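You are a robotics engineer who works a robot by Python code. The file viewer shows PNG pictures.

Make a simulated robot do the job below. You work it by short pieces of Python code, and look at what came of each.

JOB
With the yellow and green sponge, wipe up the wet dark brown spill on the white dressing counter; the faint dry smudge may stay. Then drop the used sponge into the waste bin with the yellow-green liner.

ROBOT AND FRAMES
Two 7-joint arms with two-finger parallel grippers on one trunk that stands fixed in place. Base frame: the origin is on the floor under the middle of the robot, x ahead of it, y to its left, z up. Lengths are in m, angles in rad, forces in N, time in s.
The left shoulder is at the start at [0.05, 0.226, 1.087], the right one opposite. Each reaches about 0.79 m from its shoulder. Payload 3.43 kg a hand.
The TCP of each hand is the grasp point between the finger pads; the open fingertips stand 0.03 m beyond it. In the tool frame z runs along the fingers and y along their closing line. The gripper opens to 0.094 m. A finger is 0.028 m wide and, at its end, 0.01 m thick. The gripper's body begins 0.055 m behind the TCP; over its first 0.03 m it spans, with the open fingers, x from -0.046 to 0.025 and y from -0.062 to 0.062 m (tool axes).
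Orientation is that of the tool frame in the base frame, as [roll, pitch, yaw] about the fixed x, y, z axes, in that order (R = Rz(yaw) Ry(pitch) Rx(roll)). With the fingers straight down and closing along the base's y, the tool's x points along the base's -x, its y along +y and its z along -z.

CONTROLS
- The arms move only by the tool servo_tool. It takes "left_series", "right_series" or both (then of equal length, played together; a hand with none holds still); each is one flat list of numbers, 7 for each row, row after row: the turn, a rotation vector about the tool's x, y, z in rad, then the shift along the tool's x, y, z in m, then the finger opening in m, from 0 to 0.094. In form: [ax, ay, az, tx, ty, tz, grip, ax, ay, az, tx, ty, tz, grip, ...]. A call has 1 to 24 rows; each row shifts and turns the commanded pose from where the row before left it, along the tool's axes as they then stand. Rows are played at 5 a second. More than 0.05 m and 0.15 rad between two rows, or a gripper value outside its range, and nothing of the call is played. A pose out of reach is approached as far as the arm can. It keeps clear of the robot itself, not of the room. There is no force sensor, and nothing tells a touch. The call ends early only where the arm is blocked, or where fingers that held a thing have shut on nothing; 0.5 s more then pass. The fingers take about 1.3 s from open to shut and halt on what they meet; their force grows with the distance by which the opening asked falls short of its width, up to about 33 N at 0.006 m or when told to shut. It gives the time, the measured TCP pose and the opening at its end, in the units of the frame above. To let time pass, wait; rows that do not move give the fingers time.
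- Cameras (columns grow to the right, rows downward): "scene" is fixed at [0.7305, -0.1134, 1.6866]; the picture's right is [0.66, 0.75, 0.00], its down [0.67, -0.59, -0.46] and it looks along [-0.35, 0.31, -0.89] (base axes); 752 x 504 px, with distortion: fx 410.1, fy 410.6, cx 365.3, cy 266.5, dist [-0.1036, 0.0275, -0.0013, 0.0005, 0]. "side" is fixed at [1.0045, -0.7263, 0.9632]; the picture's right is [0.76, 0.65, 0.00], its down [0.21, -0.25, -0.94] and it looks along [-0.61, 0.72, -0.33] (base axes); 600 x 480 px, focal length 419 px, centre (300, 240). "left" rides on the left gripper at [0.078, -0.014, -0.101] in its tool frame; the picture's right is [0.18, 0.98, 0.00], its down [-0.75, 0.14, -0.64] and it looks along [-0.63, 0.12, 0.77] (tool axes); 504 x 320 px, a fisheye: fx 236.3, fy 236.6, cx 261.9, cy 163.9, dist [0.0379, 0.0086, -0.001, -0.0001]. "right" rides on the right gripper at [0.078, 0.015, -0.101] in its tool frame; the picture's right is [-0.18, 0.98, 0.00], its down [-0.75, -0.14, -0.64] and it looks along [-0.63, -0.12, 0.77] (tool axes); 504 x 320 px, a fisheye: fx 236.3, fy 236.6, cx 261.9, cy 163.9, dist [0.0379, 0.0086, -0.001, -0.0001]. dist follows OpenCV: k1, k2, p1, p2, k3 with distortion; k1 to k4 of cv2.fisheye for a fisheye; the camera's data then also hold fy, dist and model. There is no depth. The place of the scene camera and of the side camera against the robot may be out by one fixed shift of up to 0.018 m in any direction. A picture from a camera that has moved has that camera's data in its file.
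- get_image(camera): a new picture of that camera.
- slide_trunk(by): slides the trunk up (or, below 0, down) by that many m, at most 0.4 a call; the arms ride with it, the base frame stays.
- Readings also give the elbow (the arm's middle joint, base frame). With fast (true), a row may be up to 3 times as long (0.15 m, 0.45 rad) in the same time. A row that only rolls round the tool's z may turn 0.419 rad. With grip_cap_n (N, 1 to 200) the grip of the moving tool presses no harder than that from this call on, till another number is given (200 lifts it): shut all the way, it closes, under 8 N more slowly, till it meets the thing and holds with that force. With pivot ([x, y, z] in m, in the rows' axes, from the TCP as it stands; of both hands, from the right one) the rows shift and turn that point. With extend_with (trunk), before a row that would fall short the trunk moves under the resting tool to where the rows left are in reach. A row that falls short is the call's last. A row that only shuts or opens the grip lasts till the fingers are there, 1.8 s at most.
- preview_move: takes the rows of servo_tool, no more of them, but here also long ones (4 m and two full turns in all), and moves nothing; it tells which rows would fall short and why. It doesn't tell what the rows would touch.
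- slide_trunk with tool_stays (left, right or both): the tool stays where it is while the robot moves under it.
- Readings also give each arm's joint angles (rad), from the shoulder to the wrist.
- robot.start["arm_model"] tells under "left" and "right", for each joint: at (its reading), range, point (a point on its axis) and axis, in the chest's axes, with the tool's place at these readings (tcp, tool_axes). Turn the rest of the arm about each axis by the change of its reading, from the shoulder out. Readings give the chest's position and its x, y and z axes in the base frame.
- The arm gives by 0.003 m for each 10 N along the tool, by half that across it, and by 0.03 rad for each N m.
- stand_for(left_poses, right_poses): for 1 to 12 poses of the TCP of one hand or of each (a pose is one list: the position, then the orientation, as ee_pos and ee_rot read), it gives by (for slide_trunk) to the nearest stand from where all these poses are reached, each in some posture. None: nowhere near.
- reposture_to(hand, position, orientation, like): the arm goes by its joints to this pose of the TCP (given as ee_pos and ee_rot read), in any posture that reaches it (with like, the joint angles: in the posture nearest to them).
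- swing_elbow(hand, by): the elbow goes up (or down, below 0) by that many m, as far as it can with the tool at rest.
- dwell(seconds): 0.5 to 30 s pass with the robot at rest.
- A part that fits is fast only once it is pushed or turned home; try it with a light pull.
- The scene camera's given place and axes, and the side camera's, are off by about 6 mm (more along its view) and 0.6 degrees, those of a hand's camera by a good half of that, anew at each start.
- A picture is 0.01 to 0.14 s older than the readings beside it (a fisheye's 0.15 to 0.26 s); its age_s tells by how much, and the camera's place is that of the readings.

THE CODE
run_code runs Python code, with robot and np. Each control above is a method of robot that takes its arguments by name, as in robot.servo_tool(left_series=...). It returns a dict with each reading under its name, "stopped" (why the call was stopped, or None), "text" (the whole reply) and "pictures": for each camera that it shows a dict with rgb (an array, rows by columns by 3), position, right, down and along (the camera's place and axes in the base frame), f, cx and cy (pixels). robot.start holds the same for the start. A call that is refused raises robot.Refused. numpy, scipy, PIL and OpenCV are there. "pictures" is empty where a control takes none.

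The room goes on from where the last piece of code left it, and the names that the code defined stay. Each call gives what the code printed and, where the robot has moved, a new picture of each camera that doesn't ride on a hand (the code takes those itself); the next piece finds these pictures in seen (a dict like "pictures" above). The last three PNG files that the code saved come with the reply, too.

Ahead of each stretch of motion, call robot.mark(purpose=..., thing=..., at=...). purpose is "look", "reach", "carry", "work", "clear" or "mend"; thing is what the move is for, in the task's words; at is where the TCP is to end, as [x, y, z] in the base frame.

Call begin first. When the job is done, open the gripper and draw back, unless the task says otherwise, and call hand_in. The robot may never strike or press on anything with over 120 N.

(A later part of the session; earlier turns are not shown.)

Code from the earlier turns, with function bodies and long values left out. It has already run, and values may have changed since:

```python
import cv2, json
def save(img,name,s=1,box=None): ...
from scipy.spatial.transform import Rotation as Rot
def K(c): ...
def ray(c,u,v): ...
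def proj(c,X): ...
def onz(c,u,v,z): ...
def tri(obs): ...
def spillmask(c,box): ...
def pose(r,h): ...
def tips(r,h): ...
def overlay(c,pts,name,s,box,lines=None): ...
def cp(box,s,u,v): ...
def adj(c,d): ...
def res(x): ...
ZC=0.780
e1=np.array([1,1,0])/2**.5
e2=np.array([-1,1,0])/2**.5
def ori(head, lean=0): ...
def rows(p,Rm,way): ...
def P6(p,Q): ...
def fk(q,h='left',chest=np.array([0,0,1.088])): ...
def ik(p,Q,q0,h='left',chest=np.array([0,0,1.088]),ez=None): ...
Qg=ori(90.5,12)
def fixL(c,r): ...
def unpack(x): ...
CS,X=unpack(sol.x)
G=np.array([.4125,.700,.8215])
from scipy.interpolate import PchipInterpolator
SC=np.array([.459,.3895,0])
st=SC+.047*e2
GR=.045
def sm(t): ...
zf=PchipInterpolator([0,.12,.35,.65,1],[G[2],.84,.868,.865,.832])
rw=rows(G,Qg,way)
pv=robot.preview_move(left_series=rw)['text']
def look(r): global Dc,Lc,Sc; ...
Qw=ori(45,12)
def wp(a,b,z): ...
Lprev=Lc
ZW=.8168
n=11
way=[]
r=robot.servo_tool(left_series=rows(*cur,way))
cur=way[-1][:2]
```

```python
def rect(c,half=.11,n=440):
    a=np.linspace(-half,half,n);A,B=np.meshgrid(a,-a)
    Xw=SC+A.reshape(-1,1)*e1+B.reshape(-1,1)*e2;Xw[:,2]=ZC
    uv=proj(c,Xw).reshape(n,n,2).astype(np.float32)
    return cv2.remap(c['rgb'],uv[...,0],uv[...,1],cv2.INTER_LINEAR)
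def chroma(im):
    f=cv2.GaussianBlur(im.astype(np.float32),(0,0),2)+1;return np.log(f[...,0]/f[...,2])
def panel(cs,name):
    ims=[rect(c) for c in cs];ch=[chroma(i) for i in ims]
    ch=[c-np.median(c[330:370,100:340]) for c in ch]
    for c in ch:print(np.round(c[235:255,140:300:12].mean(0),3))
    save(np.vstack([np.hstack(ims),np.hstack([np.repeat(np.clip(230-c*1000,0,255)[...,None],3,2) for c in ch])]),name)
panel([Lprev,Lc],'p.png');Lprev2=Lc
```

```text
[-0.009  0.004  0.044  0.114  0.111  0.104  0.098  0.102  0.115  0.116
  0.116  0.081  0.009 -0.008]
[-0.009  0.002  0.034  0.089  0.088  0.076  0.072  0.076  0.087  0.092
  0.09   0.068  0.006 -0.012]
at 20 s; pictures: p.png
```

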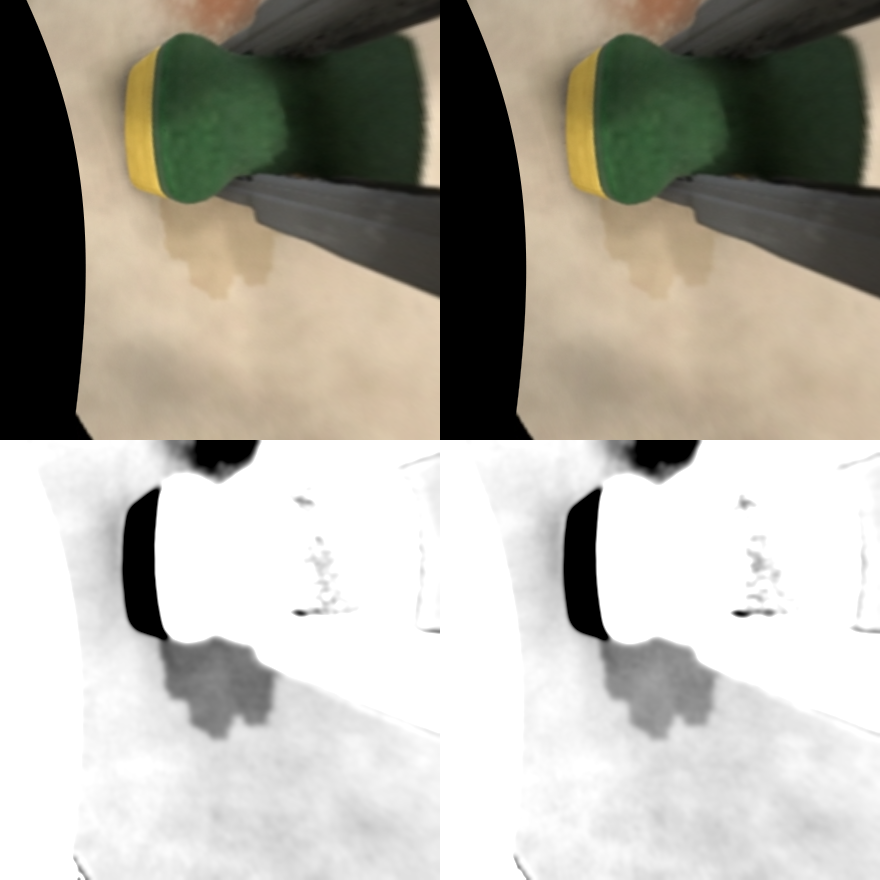

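```python
ZW=.8145
n=6;way=[]
for i in range(1,4*n+1):
    way.append(wp(-.004+.006*np.sin(np.pi*i/n),.003+.044*np.cos(np.pi*i/n),ZW))
robot.mark(purpose='work',thing='wet dark brown spill',at=[float(a) for a in way[-1][0]])
r=robot.servo_tool(left_series=rows(*cur,way));print(r['text']);cur=way[-1][:2];print(cur[0])
look(r);panel([Lprev,Lprev2,Lc],'p.png');Lprev3=Lc
```

```text
time: 25.2
left_ee_pos: [0.4255, 0.4174, 0.8177]
left_ee_rot: [-3.131, 0.214, -2.357]
left_gripper_width: 0.0461
left_joint angles: [0.85, 1.306, -1.011, 1.852, 1.161, -1.417, 1.312]
left_elbow: [0.129, 0.5151, 1.0339]
right_ee_pos: [0.3406, 0.0625, 1.0589]
right_ee_rot: [3.141, 0.0, -3.14]
right_gripper_width: 0.0938
right_joint angles: [1.897, 0.066, -1.382, 1.628, -1.227, 1.751, -1.518]
right_elbow: [0.3398, -0.226, 1.1893]
left joints allow a turn about the tool's z of: [4.363, -1.745]
trunk travel left (down, up): [-0.115, 0.152]
chest position: [0.0001, 0.0004, 1.0872]
chest axes: [[1.0, 0.0, 0.0002], [0.0, 1.0, 0.0006], [-0.0002, -0.0006, 1.0]]
[0.4229 0.4199 0.8145]
[-0.009  0.004  0.044  0.114  0.111  0.104  0.098  0.102  0.115  0.116
  0.116  0.081  0.009 -0.008]
[-0.009  0.002  0.034  0.089  0.088  0.076  0.072  0.076  0.087  0.092
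  0.09   0.068  0.006 -0.012]
[-0.007  0.005  0.014  0.065  0.062  0.053  0.05   0.052  0.06   0.062
  0.063  0.053 -0.019 -0.055]
at 25 s; pictures: scene, side, d.png, s.png, p.png
```

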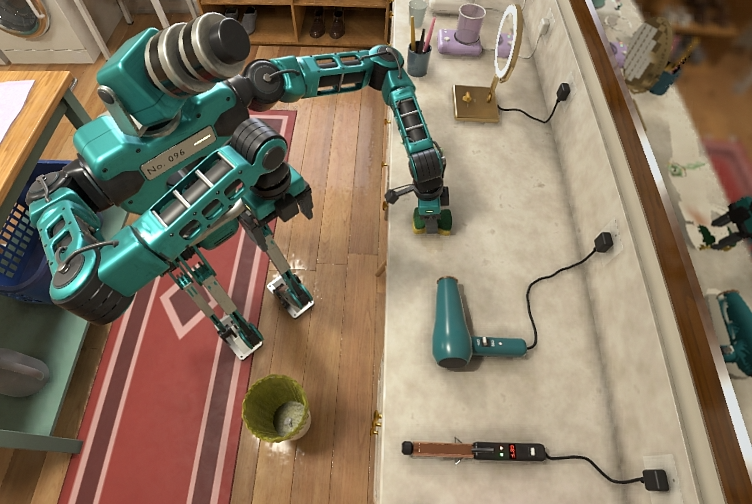

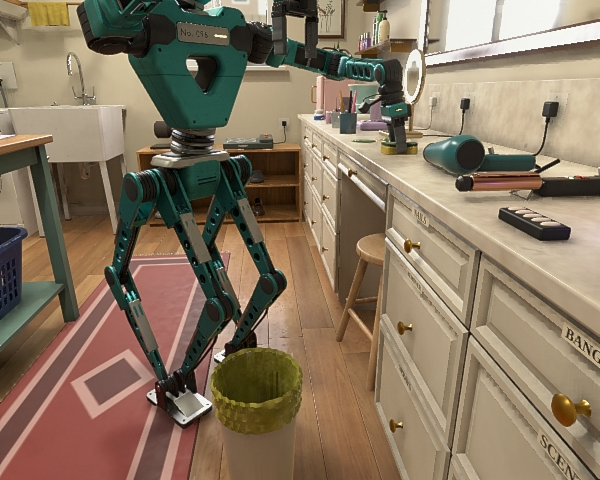

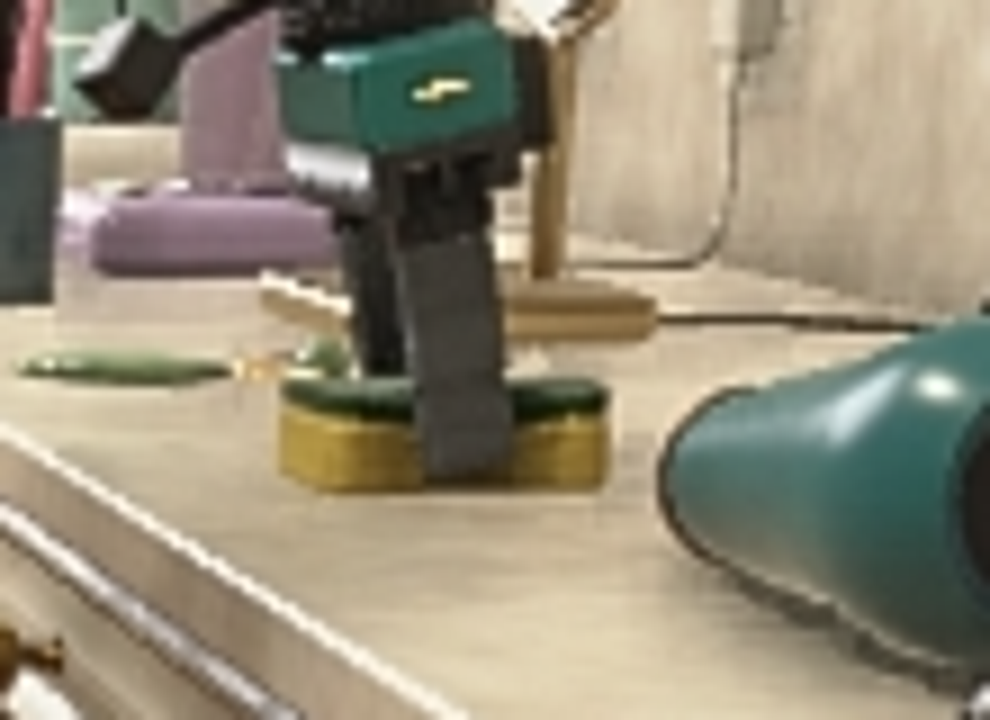

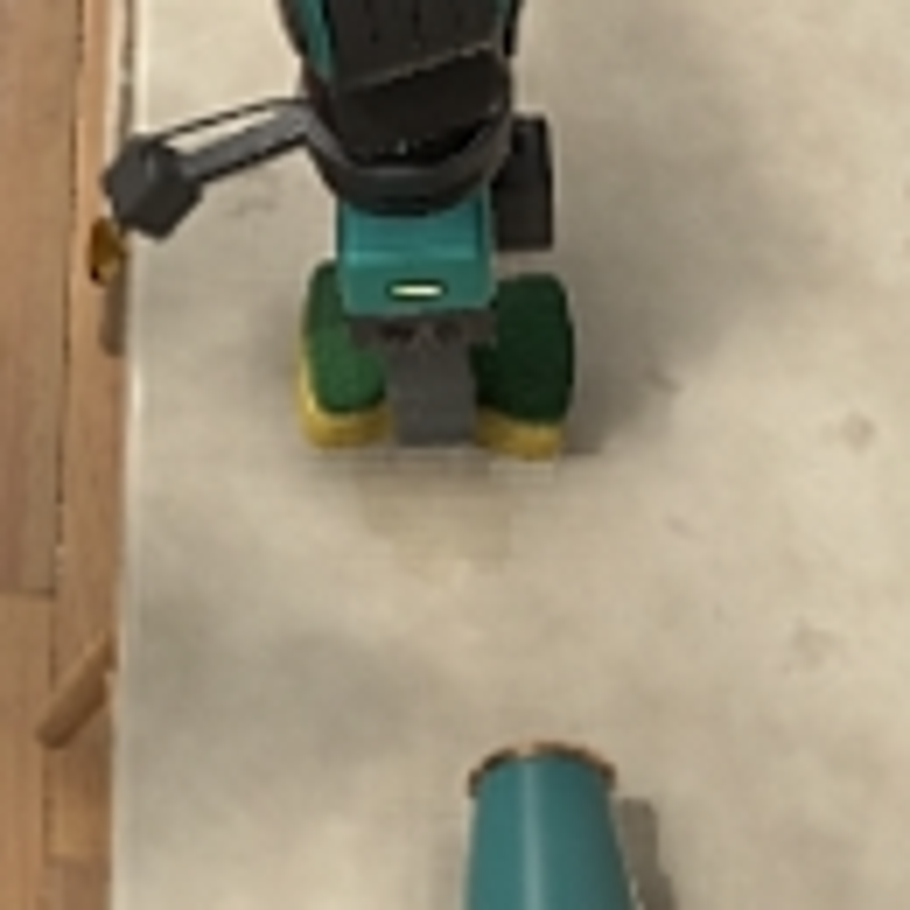

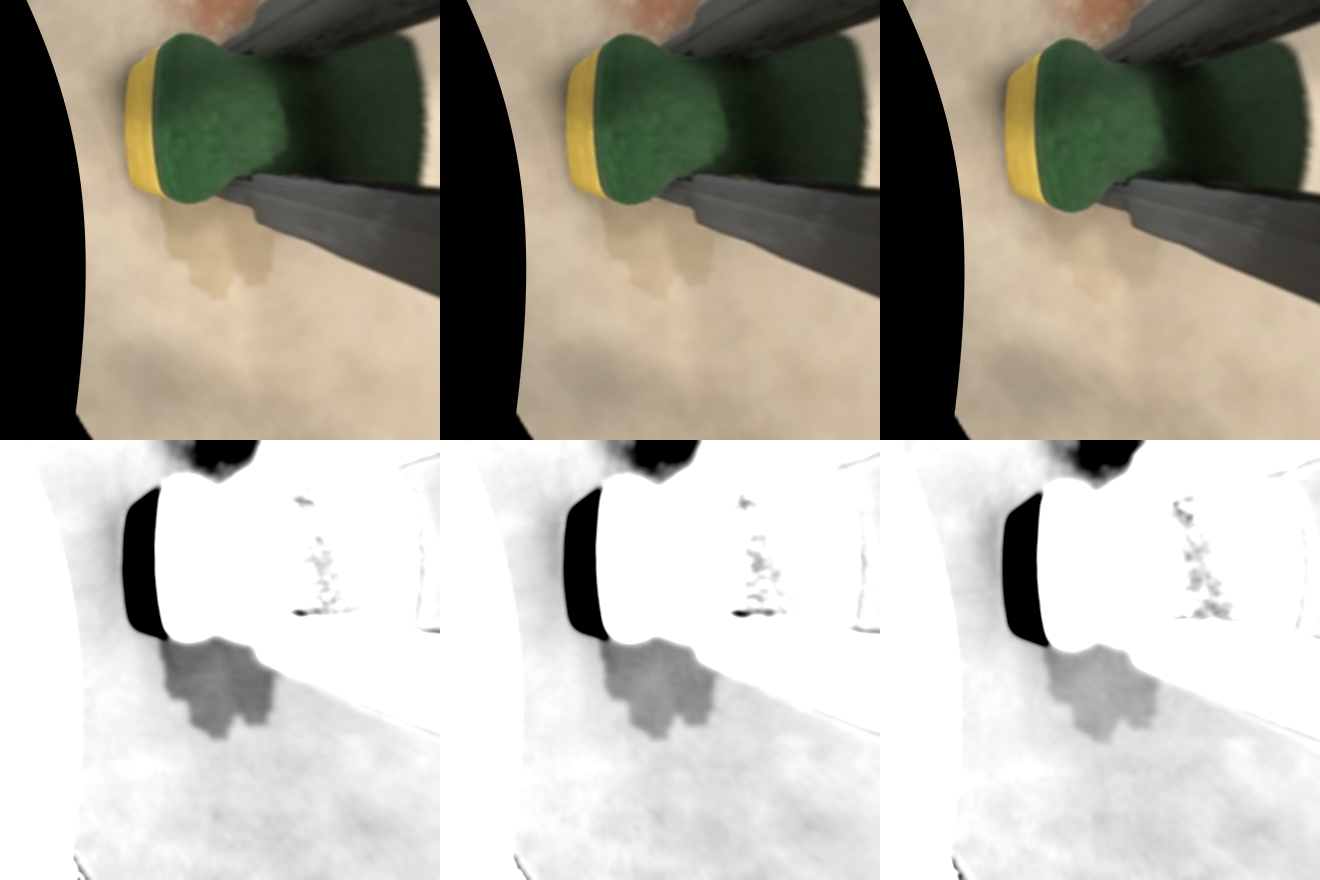

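```python
n=4;way=[]
for i in range(1,6*n+1):
    way.append(wp(-.004+.006*np.sin(np.pi*i/n),.002+.045*np.cos(np.pi*i/n),ZW))
robot.mark(purpose='work',thing='wet dark brown spill',at=[float(a) for a in way[-1][0]])
r=robot.servo_tool(left_series=rows(*cur,way));print(r['text']);cur=way[-1][:2];print(cur[0])
look(r);panel([Lprev2,Lprev3,Lc],'p.png');Lprev4=Lc
```

```text
time: 30.4
left_ee_pos: [0.4246, 0.4176, 0.8168]
left_ee_rot: [-3.131, 0.214, -2.357]
left_gripper_width: 0.0461
left_joint angles: [0.84, 1.307, -0.998, 1.852, 1.161, -1.417, 1.309]
left_elbow: [0.1297, 0.517, 1.0336]
right_ee_pos: [0.3405, 0.0625, 1.0589]
right_ee_rot: [3.141, 0.0, -3.14]
right_gripper_width: 0.0938
right_joint angles: [1.897, 0.066, -1.382, 1.627, -1.227, 1.751, -1.52]
right_elbow: [0.337, -0.2242, 1.1865]
left joints allow a turn about the tool's z of: [4.363, -1.745]
trunk travel left (down, up): [-0.115, 0.152]
chest position: [-0.0, 0.0004, 1.0867]
chest axes: [[1.0, 0.0, 0.0003], [0.0, 1.0, 0.0006], [-0.0003, -0.0006, 1.0]]
[0.4229 0.4199 0.8145]
[-0.009  0.002  0.034  0.089  0.088  0.076  0.072  0.076  0.087  0.092
  0.09   0.068  0.006 -0.012]
[-0.007  0.005  0.014  0.065  0.062  0.053  0.05   0.052  0.06   0.062
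  0.063  0.053 -0.019 -0.055]
[-0.015 -0.005  0.004  0.027  0.037  0.036  0.029  0.033  0.039  0.036
  0.037  0.039  0.008 -0.02 ]
at 30 s; pictures: scene, side, d.png, s.png, p.png
```

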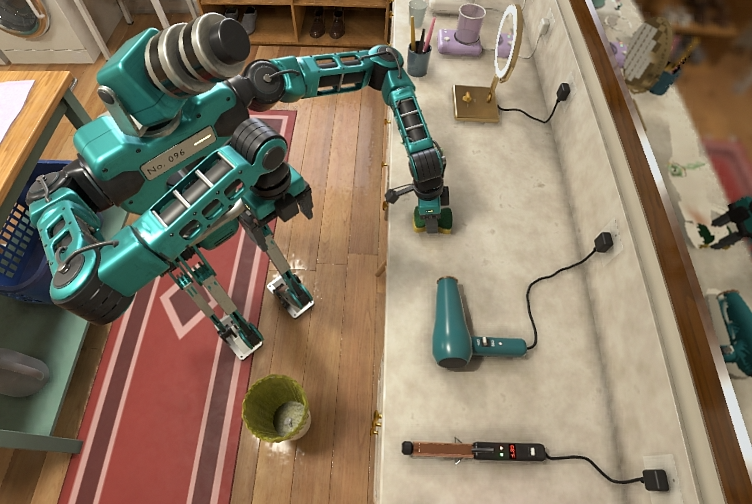

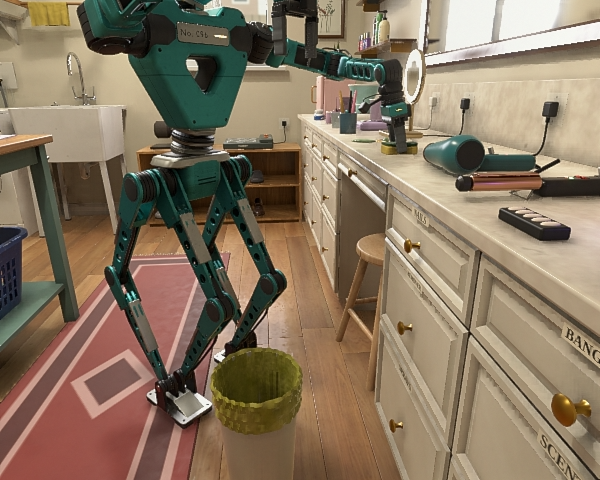

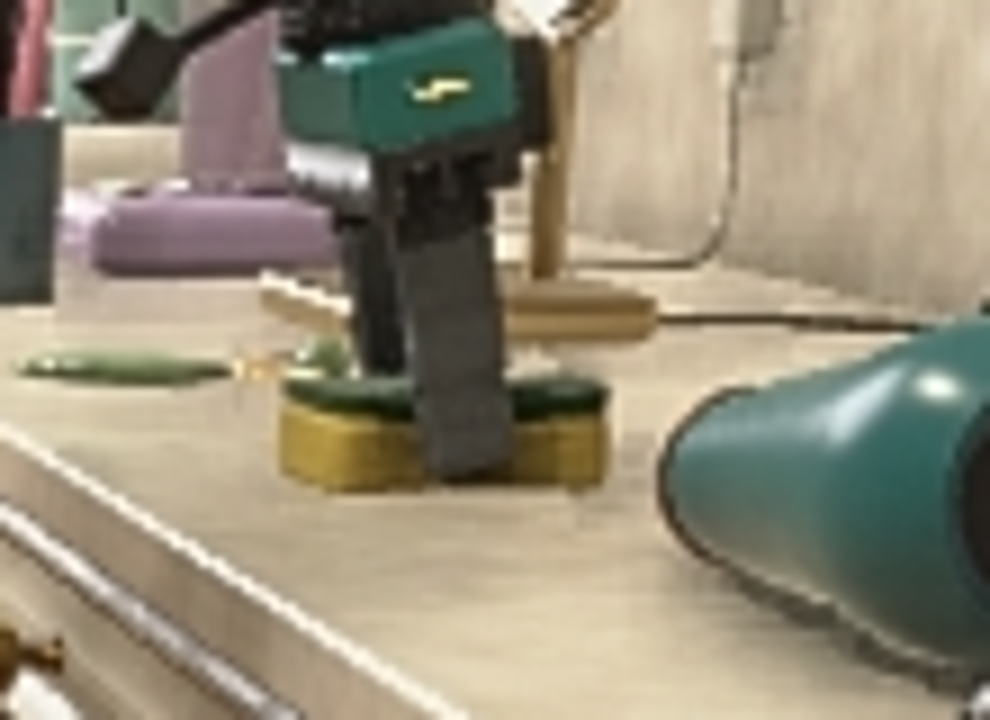

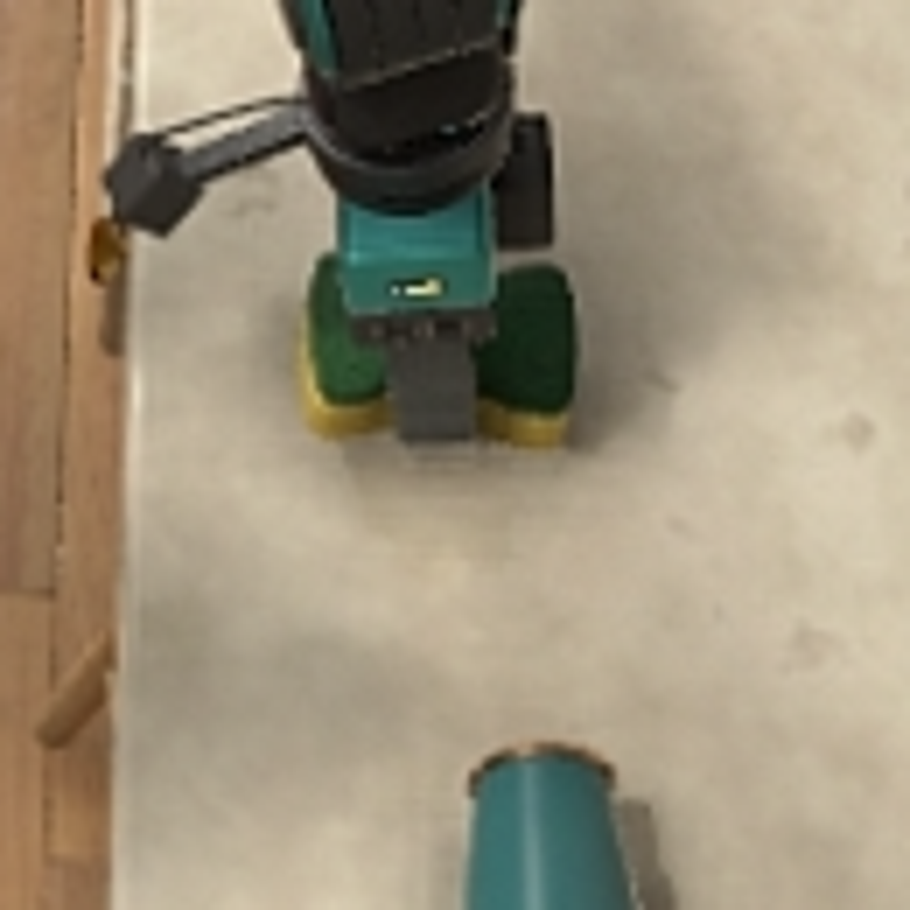

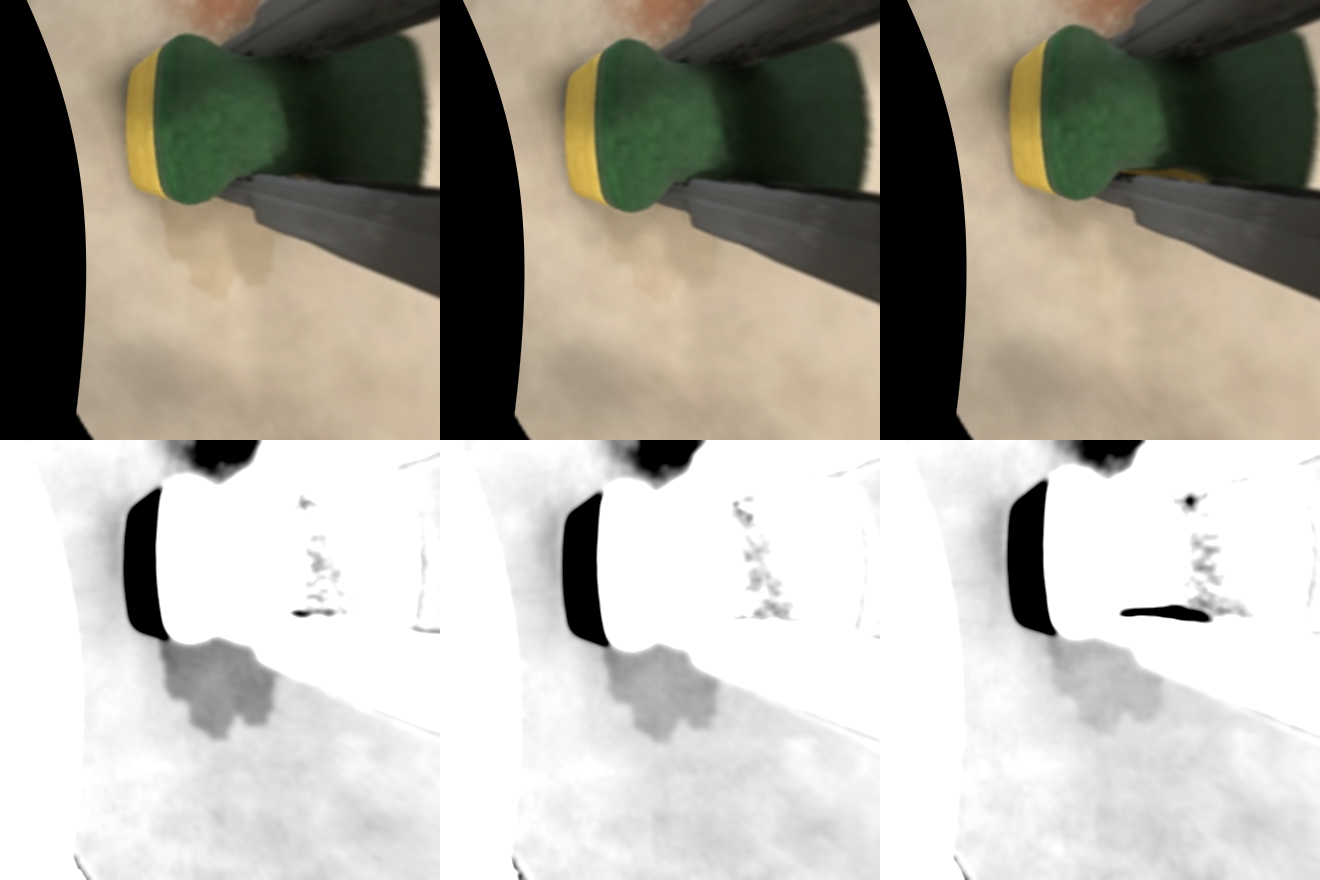

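```python
n=4.8;way=[]
for i in range(1,25):
    way.append(wp(-.004+.004*np.sin(np.pi*i/n),.001+.046*np.cos(np.pi*i/n),.815))
robot.mark(purpose='work',thing='wet dark brown spill',at=[float(a) for a in way[-1][0]])
r=robot.servo_tool(left_series=rows(*cur,way));print(r['text']);cur=way[-1][:2];print(cur[0])
look(r);panel([Lprev3,Lprev4,Lc],'p.png');Lprev5=Lc;save(Lc['rgb'],'l.png',2.5)
```

```text
time: 35.6
left_ee_pos: [0.4863, 0.355, 0.8178]
left_ee_rot: [3.137, 0.213, -2.352]
left_gripper_width: 0.0461
left_joint angles: [0.974, 1.0, -1.035, 1.674, 1.056, -1.578, 1.365]
left_elbow: [0.2023, 0.4729, 0.9958]
right_ee_pos: [0.3404, 0.0628, 1.0589]
right_ee_rot: [-3.141, 0.0, -3.14]
right_gripper_width: 0.0938
right_joint angles: [1.897, 0.066, -1.382, 1.628, -1.227, 1.751, -1.518]
right_elbow: [0.3354, -0.2262, 1.1878]
left joints allow a turn about the tool's z of: [4.363, -2.094]
trunk travel left (down, up): [-0.115, 0.152]
chest position: [-0.0001, 0.0008, 1.0871]
chest axes: [[1.0, 0.0, 0.0005], [0.0, 1.0, 0.0001], [-0.0005, -0.0001, 1.0]]
[0.488  0.3549 0.815 ]
[-0.007  0.005  0.014  0.065  0.062  0.053  0.05   0.052  0.06   0.062
  0.063  0.053 -0.019 -0.055]
[-0.015 -0.005  0.004  0.027  0.037  0.036  0.029  0.033  0.039  0.036
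  0.037  0.039  0.008 -0.02 ]
[ 0.698  0.81   0.001 -0.014 -0.012  0.    -0.012 -0.005  0.002  0.001
  0.045  0.074  0.423  0.526]
at 36 s; pictures: scene, side, s.png, p.png, l.png
```

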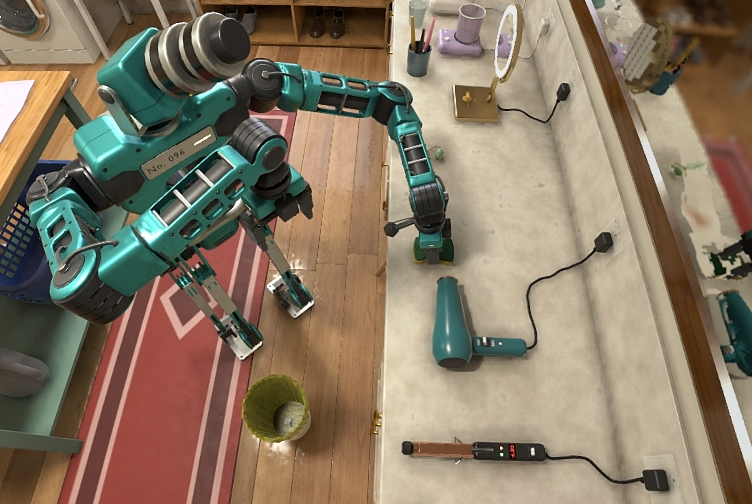

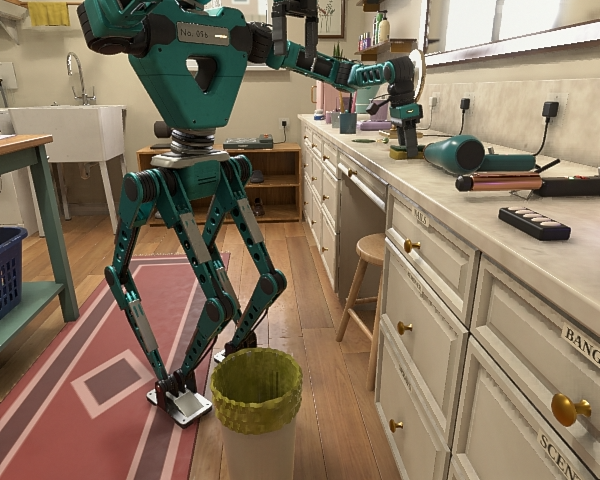

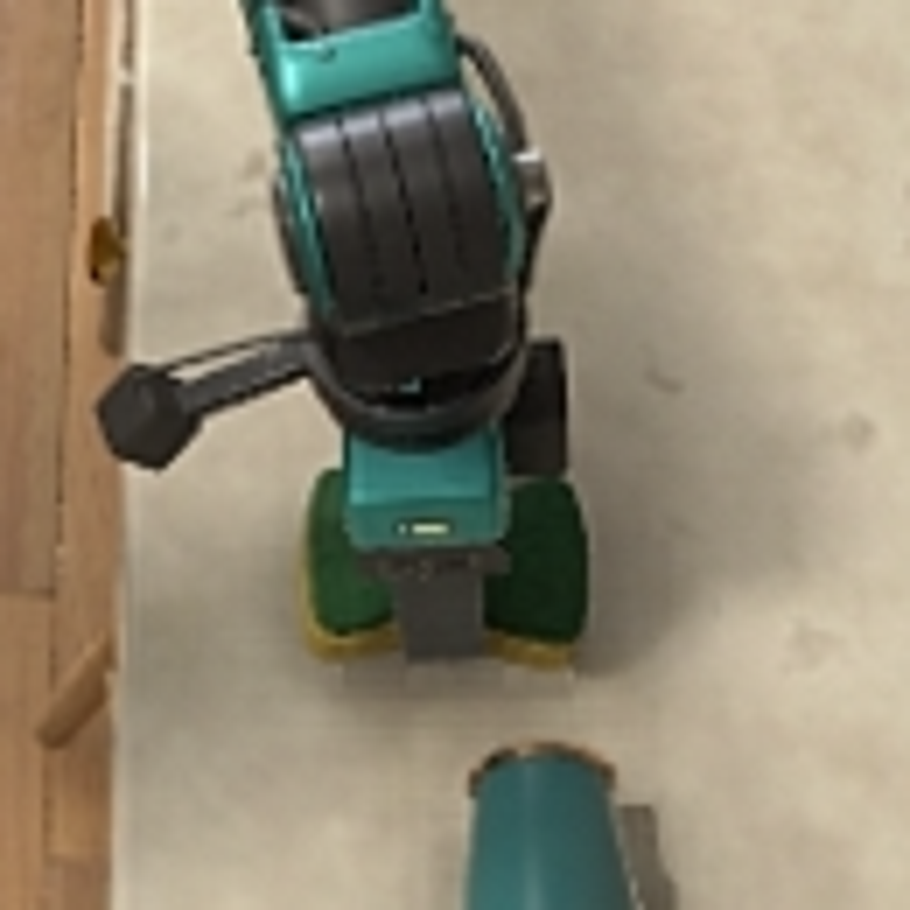

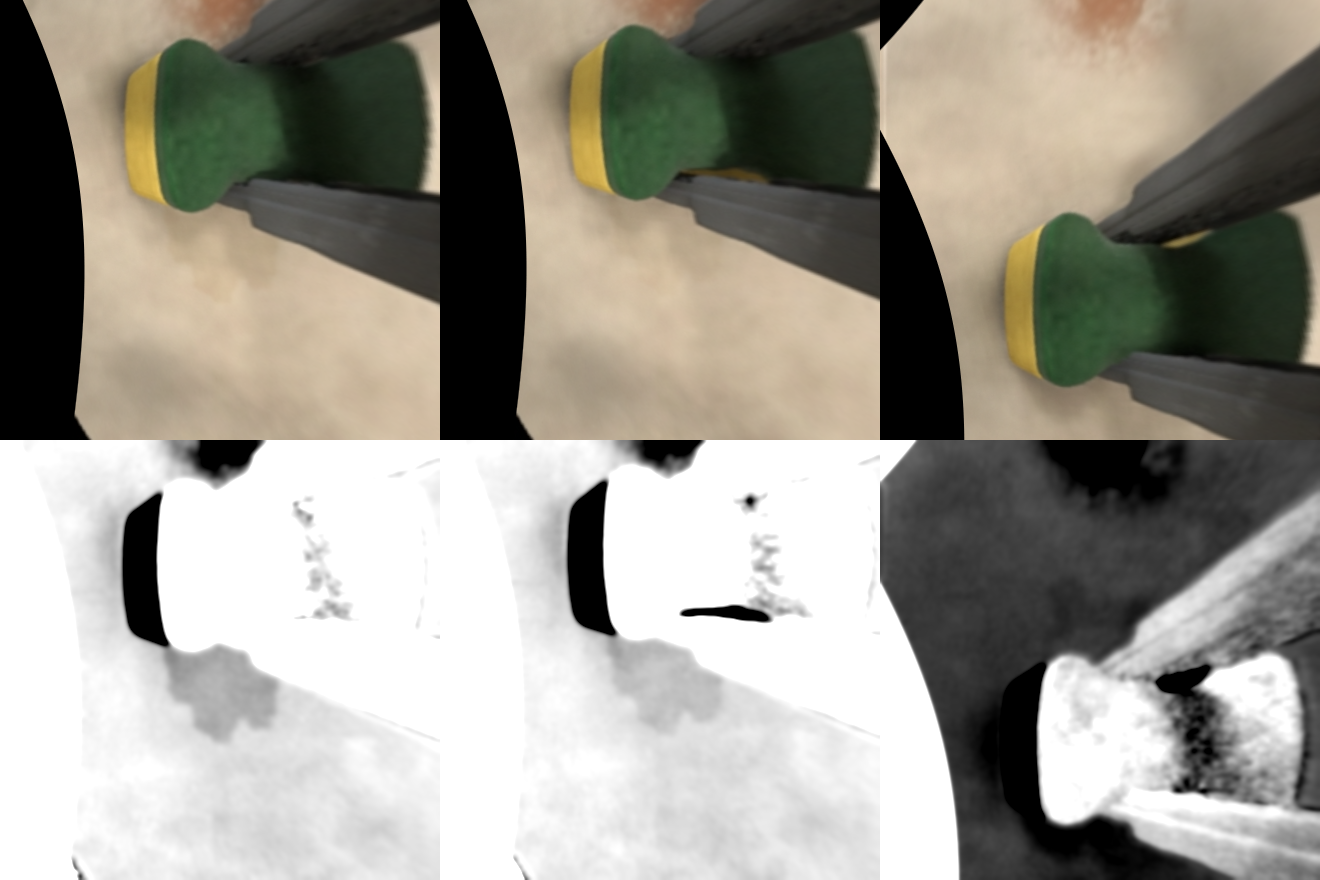

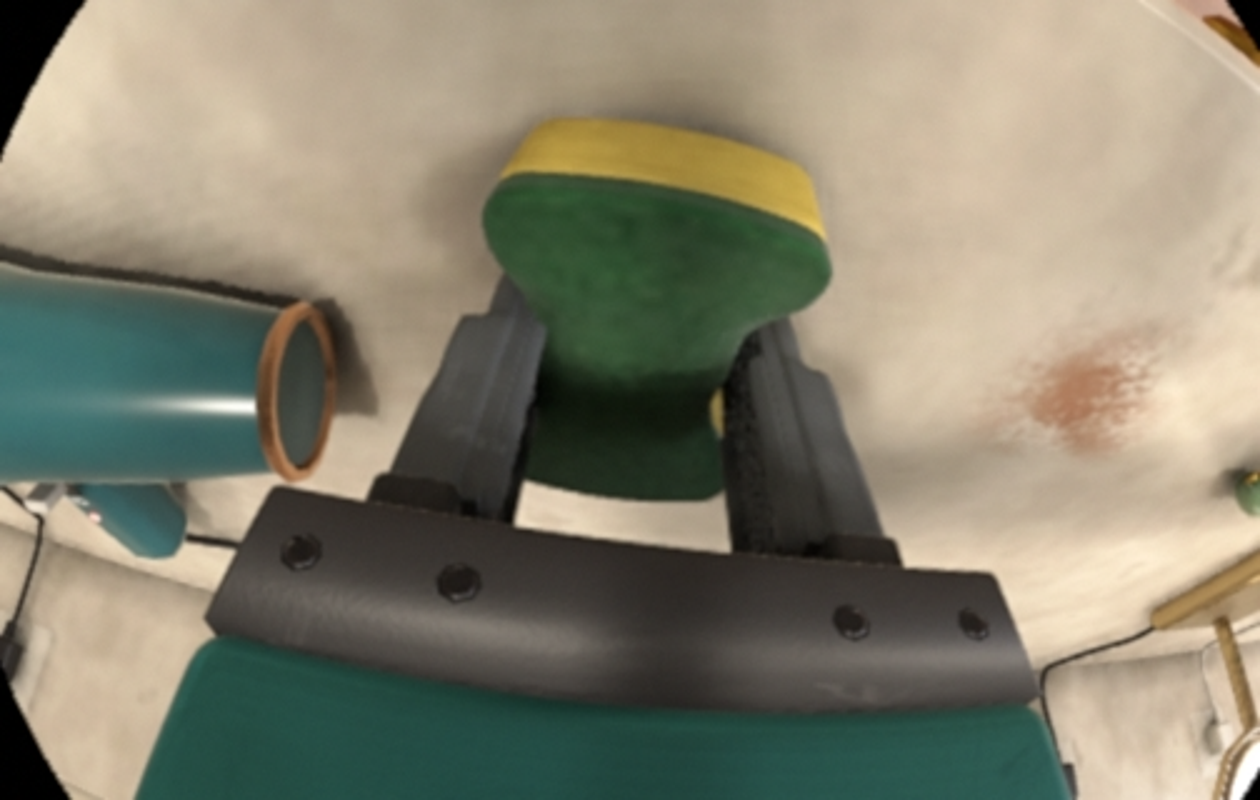

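```python
from scipy.interpolate import CubicSpline
ch=chroma(rect(Lc));print(np.round(ch[165:185,110:260:10].mean(0)-np.median(ch[100:130,100:260]),3))
pr,Rr=pose(r,'right')
BIN=np.array([.416,-.175])
def binpath(zend,lean,n=24):
    Qe=ori(-42,lean)
    off=Qe@np.array([0.001,0,.025])
    end=np.array([BIN[0]-off[0],BIN[1]-off[1],zend])
    kp=np.array([cur[0],[.484,.348,.85],[.455,.27,.878],[.43,.13,.855],[.415,0,.77],[.408,-.11,(zend+.77)/2-.02],end])
    d=np.r_[0,np.cumsum(np.linalg.norm(np.diff(kp,axis=0),axis=1))];d/=d[-1]
    f=PchipInterpolator(d,kp)
    v=np.minimum(1,np.minimum((np.arange(n)+1)/5,(n-np.arange(n))/5));ss=np.cumsum(v)/v.sum()
    wl=[];wr=[]
    for i,s in enumerate(ss):
        u=np.clip((s-.04)/.96,0,1)
        wl.append((f(s),ori(45-87*u,12+(lean-12)*u*u),GR))
        t=sm(min(1,(i+1)/12))
        wr.append((pr+t*np.array([.03,-.26,.02]),Rot.from_euler('z',-.5*t).as_matrix()@Rr,.094))
    return wl,wr
for z,ln in [(.62,25),(.58,35),(.55,40)]:
    wl,wr=binpath(z,ln)
    print(z,ln,robot.preview_move(left_series=rows(*cur,wl),right_series=rows(pr,Rr,wr))['text'])
qq=np.array(r['left_joint angles'])
wl,wr=binpath(.58,35)
for (p,Q,_),(p2,_,_) in zip(wl,wr):
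    qq,e,pts=ik(p,Q,qq);print(p,'edge',round((.69-p[0]-p[1])/2**.5,3),round(e,3),pts[3],pts[5],p2)
```

```text
[0.013 0.01  0.012 0.01  0.01  0.01  0.013 0.027 0.023 0.02  0.02  0.019
 0.019 0.023 0.037]
0.62 25 every row is in reach
0.58 35 every row is in reach
0.55 40 every row is in reach
[0.4876 0.3545 0.8229] edge -0.108 0.0 [0.2037 0.4724 0.9976] [0.4596 0.3266 1.0088] [0.341  0.0577 1.0593]
[0.4862 0.3522 0.8378] edge -0.105 0.0 [0.2049 0.4732 1.002 ] [0.4582 0.3243 1.0237] [0.3426 0.0435 1.0604]
[0.4832 0.3464 0.8524] edge -0.099 0.0 [0.2056 0.4742 1.0063] [0.4543 0.3193 1.0382] [0.3451 0.0222 1.062 ]
[0.4751 0.3278 0.865 ] edge -0.08 0.0 [0.208  0.4734 1.0085] [0.4443 0.3025 1.0508] [ 0.3482 -0.0046  1.0641]
[0.4619 0.2927 0.8757] edge -0.046 0.0 [0.2169 0.467  1.007 ] [0.4286 0.2695 1.0613] [ 0.3517 -0.035   1.0664]
[0.4523 0.2591 0.8778] edge -0.015 0.0 [0.2286 0.4568 1.0023] [0.4165 0.238  1.0632] [ 0.3554 -0.0672  1.0689]
[0.4453 0.2261 0.875 ] edge 0.013 0.0 [0.242  0.4431 0.9958] [0.4066 0.2073 1.06  ] [ 0.3591 -0.0994  1.0714]
[0.4393 0.1922 0.8696] edge 0.041 0.0 [0.2563 0.426  0.9883] [0.3974 0.1758 1.0542] [ 0.3626 -0.1298  1.0737]
[0.4341 0.1589 0.8624] edge 0.069 0.0 [0.27   0.4067 0.9808] [0.3889 0.1452 1.0464] [ 0.3657 -0.1566  1.0758]
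[0.4296 0.1274 0.8543] edge 0.094 0.0 [0.2816 0.3868 0.9738] [0.3808 0.1167 1.0376] [ 0.3682 -0.1779  1.0774]
[0.4256 0.0975 0.8419] edge 0.118 0.0 [0.2904 0.367  0.966 ] [0.3731 0.0903 1.0244] [ 0.3698 -0.1921  1.0785]
[0.422  0.0685 0.8242] edge 0.141 0.0 [0.2962 0.3475 0.9568] [0.3656 0.0653 1.0056] [ 0.3704 -0.1972  1.0789]
[0.4188 0.0405 0.8033] edge 0.163 0.0 [0.2996 0.3282 0.9471] [0.3585 0.0418 0.9835] [ 0.3704 -0.1972  1.0789]
[0.4162 0.0136 0.7813] edge 0.184 0.0 [0.3011 0.3095 0.9376] [0.352  0.0201 0.96  ] [ 0.3704 -0.1972  1.0789]
[ 0.4141 -0.012   0.7598] edge 0.204 0.0 [0.3012 0.2915 0.9291] [0.3462 0.0004 0.9368] [ 0.3704 -0.1972  1.0789]
[ 0.4123 -0.0365  0.7368] edge 0.222 0.0 [0.2996 0.274  0.9205] [ 0.3408 -0.0176  0.9119] [ 0.3704 -0.1972  1.0789]
[ 0.4107 -0.0602  0.7123] edge 0.24 0.0 [0.2963 0.2568 0.9118] [ 0.3361 -0.0339  0.8851] [ 0.3704 -0.1972  1.0789]
[ 0.4093 -0.0829  0.6869] edge 0.257 0.0 [0.2916 0.2396 0.9032] [ 0.332  -0.0486  0.857 ] [ 0.3704 -0.1972  1.0789]
[ 0.4082 -0.1049  0.661 ] edge 0.273 0.0 [0.2854 0.2218 0.8949] [ 0.3288 -0.0619  0.8282] [ 0.3704 -0.1972  1.0789]
[ 0.4073 -0.1262  0.6349] edge 0.289 0.0 [0.2776 0.203  0.8871] [ 0.3265 -0.0738  0.7986] [ 0.3704 -0.1972  1.0789]
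[ 0.4067 -0.1425  0.6133] edge 0.301 0.0 [0.2698 0.1868 0.881 ] [ 0.3253 -0.0821  0.774 ] [ 0.3704 -0.1972  1.0789]
[ 0.4063 -0.1544  0.5968] edge 0.31 0.0 [0.2628 0.1733 0.8767] [ 0.3249 -0.0878  0.755 ] [ 0.3704 -0.1972  1.0789]
[ 0.4061 -0.1621  0.5856] edge 0.315 0.0 [0.2575 0.1634 0.874 ] [ 0.3249 -0.0913  0.7421] [ 0.3704 -0.1972  1.0789]
[ 0.406 -0.166  0.58 ] edge 0.318 0.0 [0.2545 0.1581 0.8728] [ 0.3249 -0.093   0.7356] [ 0.3704 -0.1972  1.0789]
at 36 s; pictures: scene, side
```

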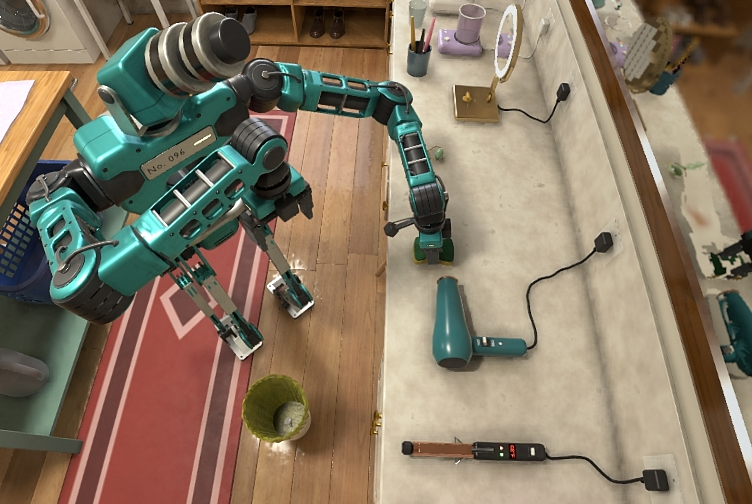

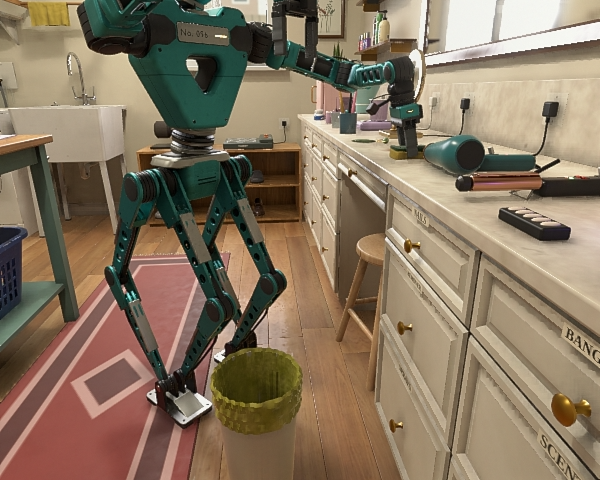

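```python
wl,wr=binpath(.565,36)
a,b=rows(*cur,wl),rows(pr,Rr,wr)
pv=robot.preview_move(left_series=a,right_series=b)['text'];print(pv);assert 'every row' in pv
robot.mark(purpose='carry',thing='used sponge to the waste bin',at=[float(x) for x in wl[-1][0]])
r=robot.servo_tool(left_series=a,right_series=b);print(r['text']);cur=wl[-1][:2];print(P6(*cur))
look(r)
p,Q=pose(r,'left');spc=p+Q@np.array([.001,0,.025]);print('sponge',spc)
th=np.linspace(0,2*np.pi,40);ring=np.c_[spc[0]+.103*np.cos(th),spc[1]+.103*np.sin(th),np.full(40,.337)]
overlay(Lc,[[spc[0],spc[1],.337]],'l.png',2.5,(0,0,504,320),[ring])
overlay(dict(CS['sd'],rgb=Dc['rgb']),[spc],'d.png',3,(130,160,400,480),[ring])
save(Sc['rgb'],'s.png',7,(370,170,500,300))
```

```text
every row is in reach
time: 40.9
left_ee_pos: [0.4051, -0.1664, 0.5632]
left_ee_rot: [-3.139, 0.625, 2.406]
left_gripper_width: 0.046
left_joint angles: [0.74, -0.176, -1.773, 0.887, 0.304, -0.63, 0.99]
left_elbow: [0.2468, 0.1546, 0.8653]
right_ee_pos: [0.371, -0.1984, 1.0778]
right_ee_rot: [3.139, 0.0, 2.646]
right_gripper_width: 0.0938
right_joint angles: [2.018, 0.874, -1.491, 1.948, -1.134, 1.845, -1.499]
right_elbow: [0.239, -0.4457, 1.179]
left joints allow a turn about the tool's z of: [1.745, -1.222]
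right joints allow a turn about the tool's z of: [4.887, -1.571]
trunk travel left (down, up): [-0.115, 0.152]
chest position: [0.0003, 0.0009, 1.0868]
chest axes: [[1.0, 0.0, 0.0], [0.0, 1.0, 0.0], [0.0, 0.0, 1.0]]
[0.40568097757476607, -0.1657087104751193, 0.565, 3.141592653589793, 0.6283185307179586, 2.408554367752175]
sponge [ 0.4153 -0.1757  0.5423]
at 41 s; pictures: scene, side, l.png, d.png, s.png
```

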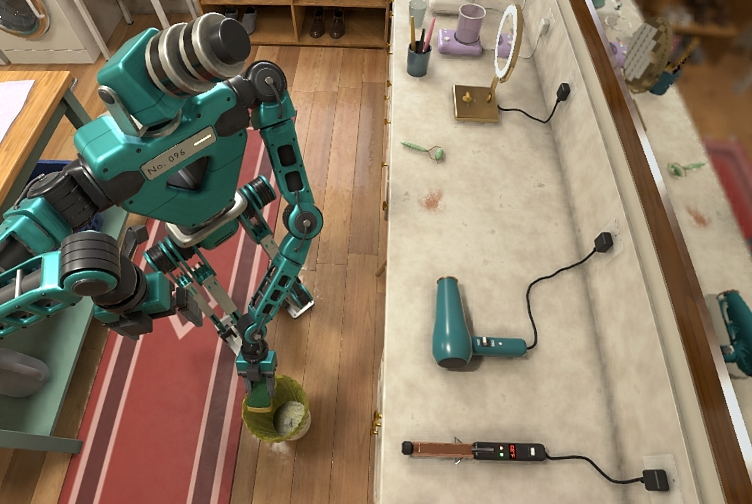

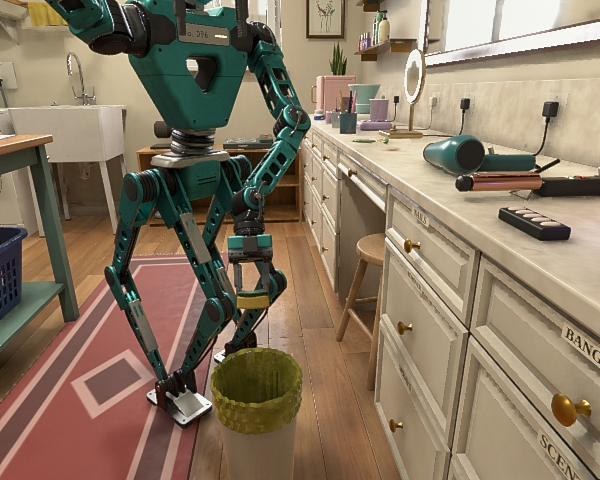

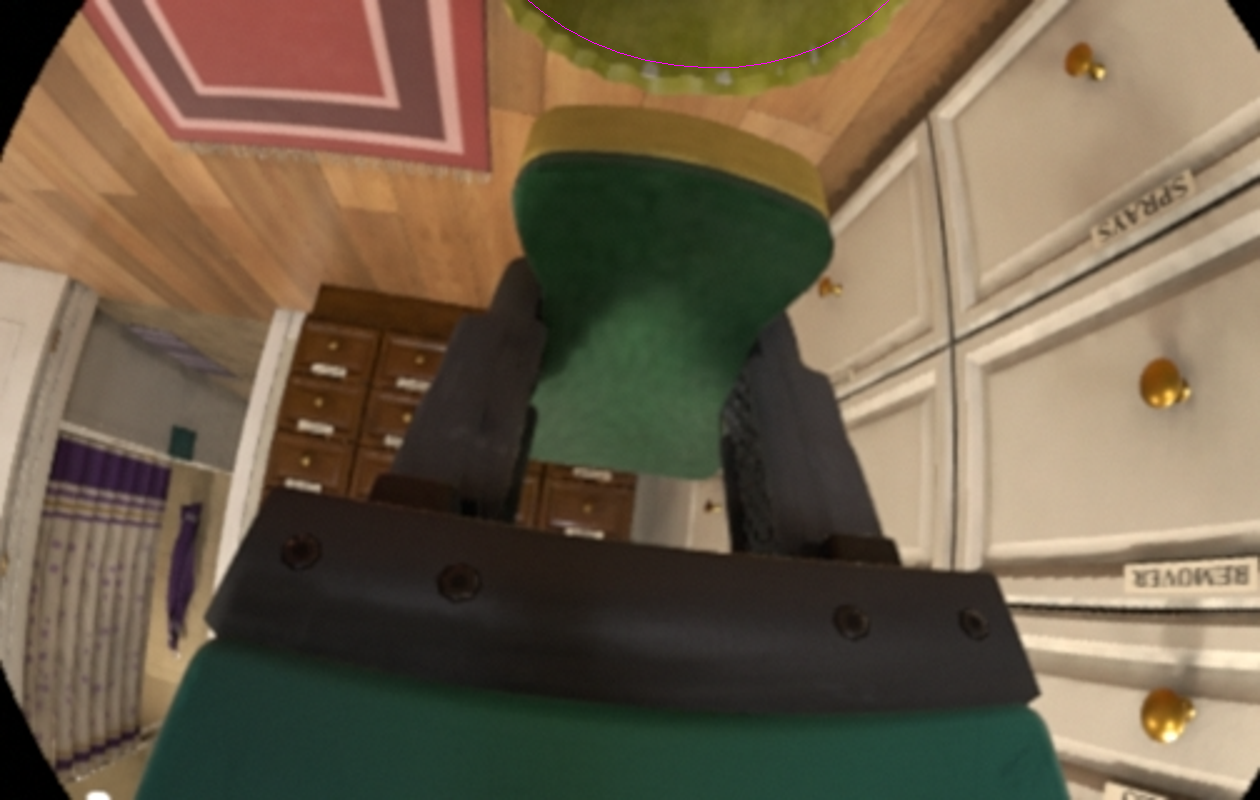

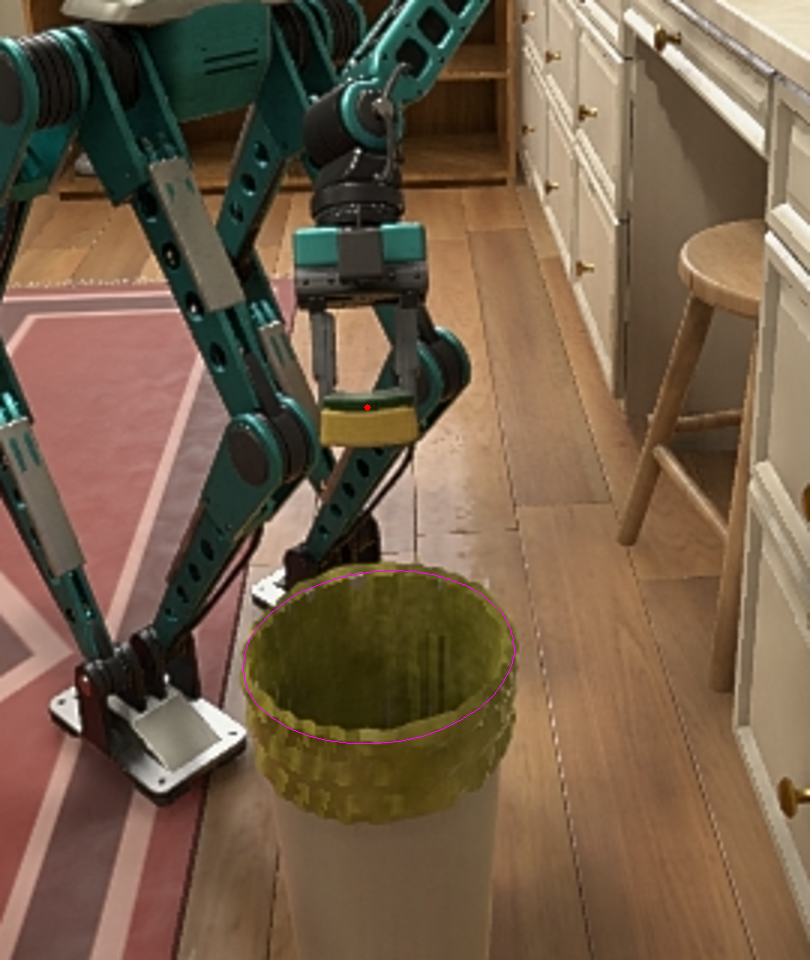

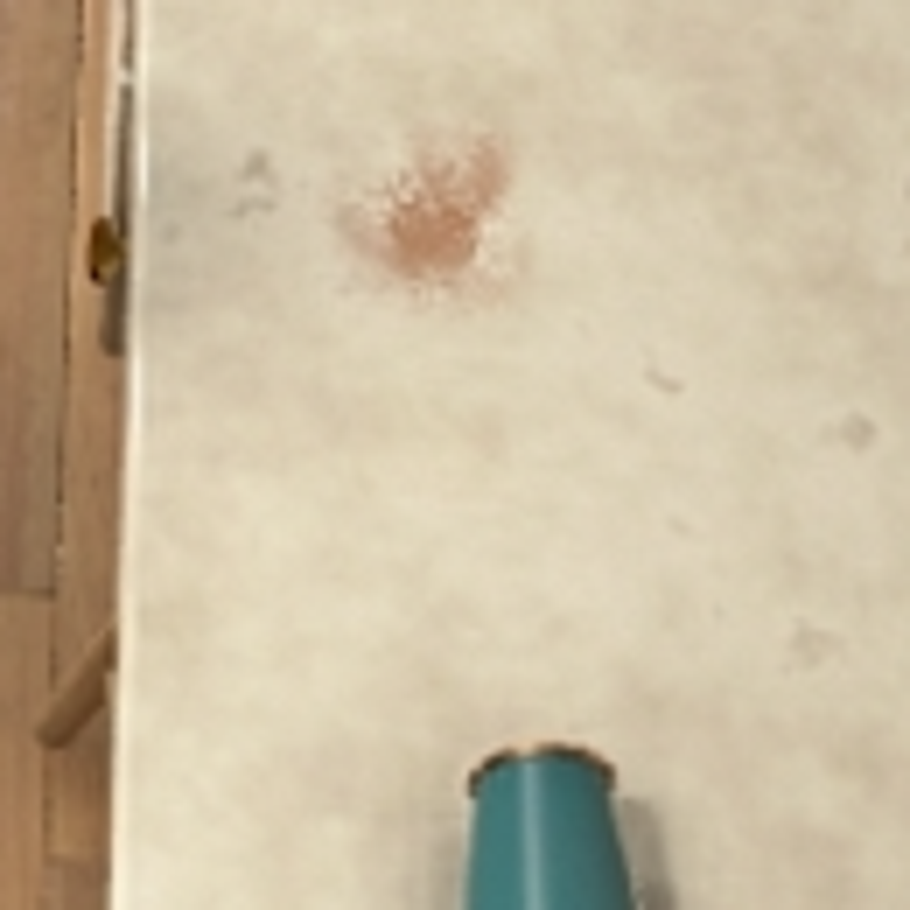

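```python
way=[(cur[0],cur[1],.094)]
endp=cur[0]+np.array([-.015,.075,.13])
for i in range(1,8):
    s=sm(i/7);way.append((cur[0]+(endp-cur[0])*s,ori(-42+10*s,36-10*s),.094))
robot.mark(purpose='clear',thing='used sponge in the waste bin',at=[float(x) for x in endp])
r=robot.servo_tool(left_series=rows(*cur,way));print(r['text']);cur=way[-1][:2]
look(r)
Rc=robot.get_image(camera='right')['pictures']['right'];save(Rc['rgb'],'r.png',2)
save(Sc['rgb'],'b.png',6,(220,350,340,470))
```

```text
time: 43.6
left_ee_pos: [0.3895, -0.0905, 0.694]
left_ee_rot: [3.138, 0.45, 2.577]
left_gripper_width: 0.0939
left_joint angles: [0.958, 0.126, -1.655, 1.611, 0.555, -1.223, 1.08]
left_elbow: [0.2973, 0.243, 0.9108]
right_ee_pos: [0.371, -0.1985, 1.0777]
right_ee_rot: [3.139, -0.002, 2.646]
right_gripper_width: 0.0938
right_joint angles: [2.018, 0.874, -1.491, 1.948, -1.134, 1.845, -1.499]
right_elbow: [0.2372, -0.4451, 1.1791]
left joints allow a turn about the tool's z of: [4.887, -2.618]
trunk travel left (down, up): [-0.115, 0.152]
chest position: [0.0003, 0.0009, 1.087]
chest axes: [[1.0, 0.0, 0.0], [0.0, 1.0, 0.0], [0.0, 0.0, 1.0]]
at 44 s; pictures: scene, side, s.png, r.png, b.png
```

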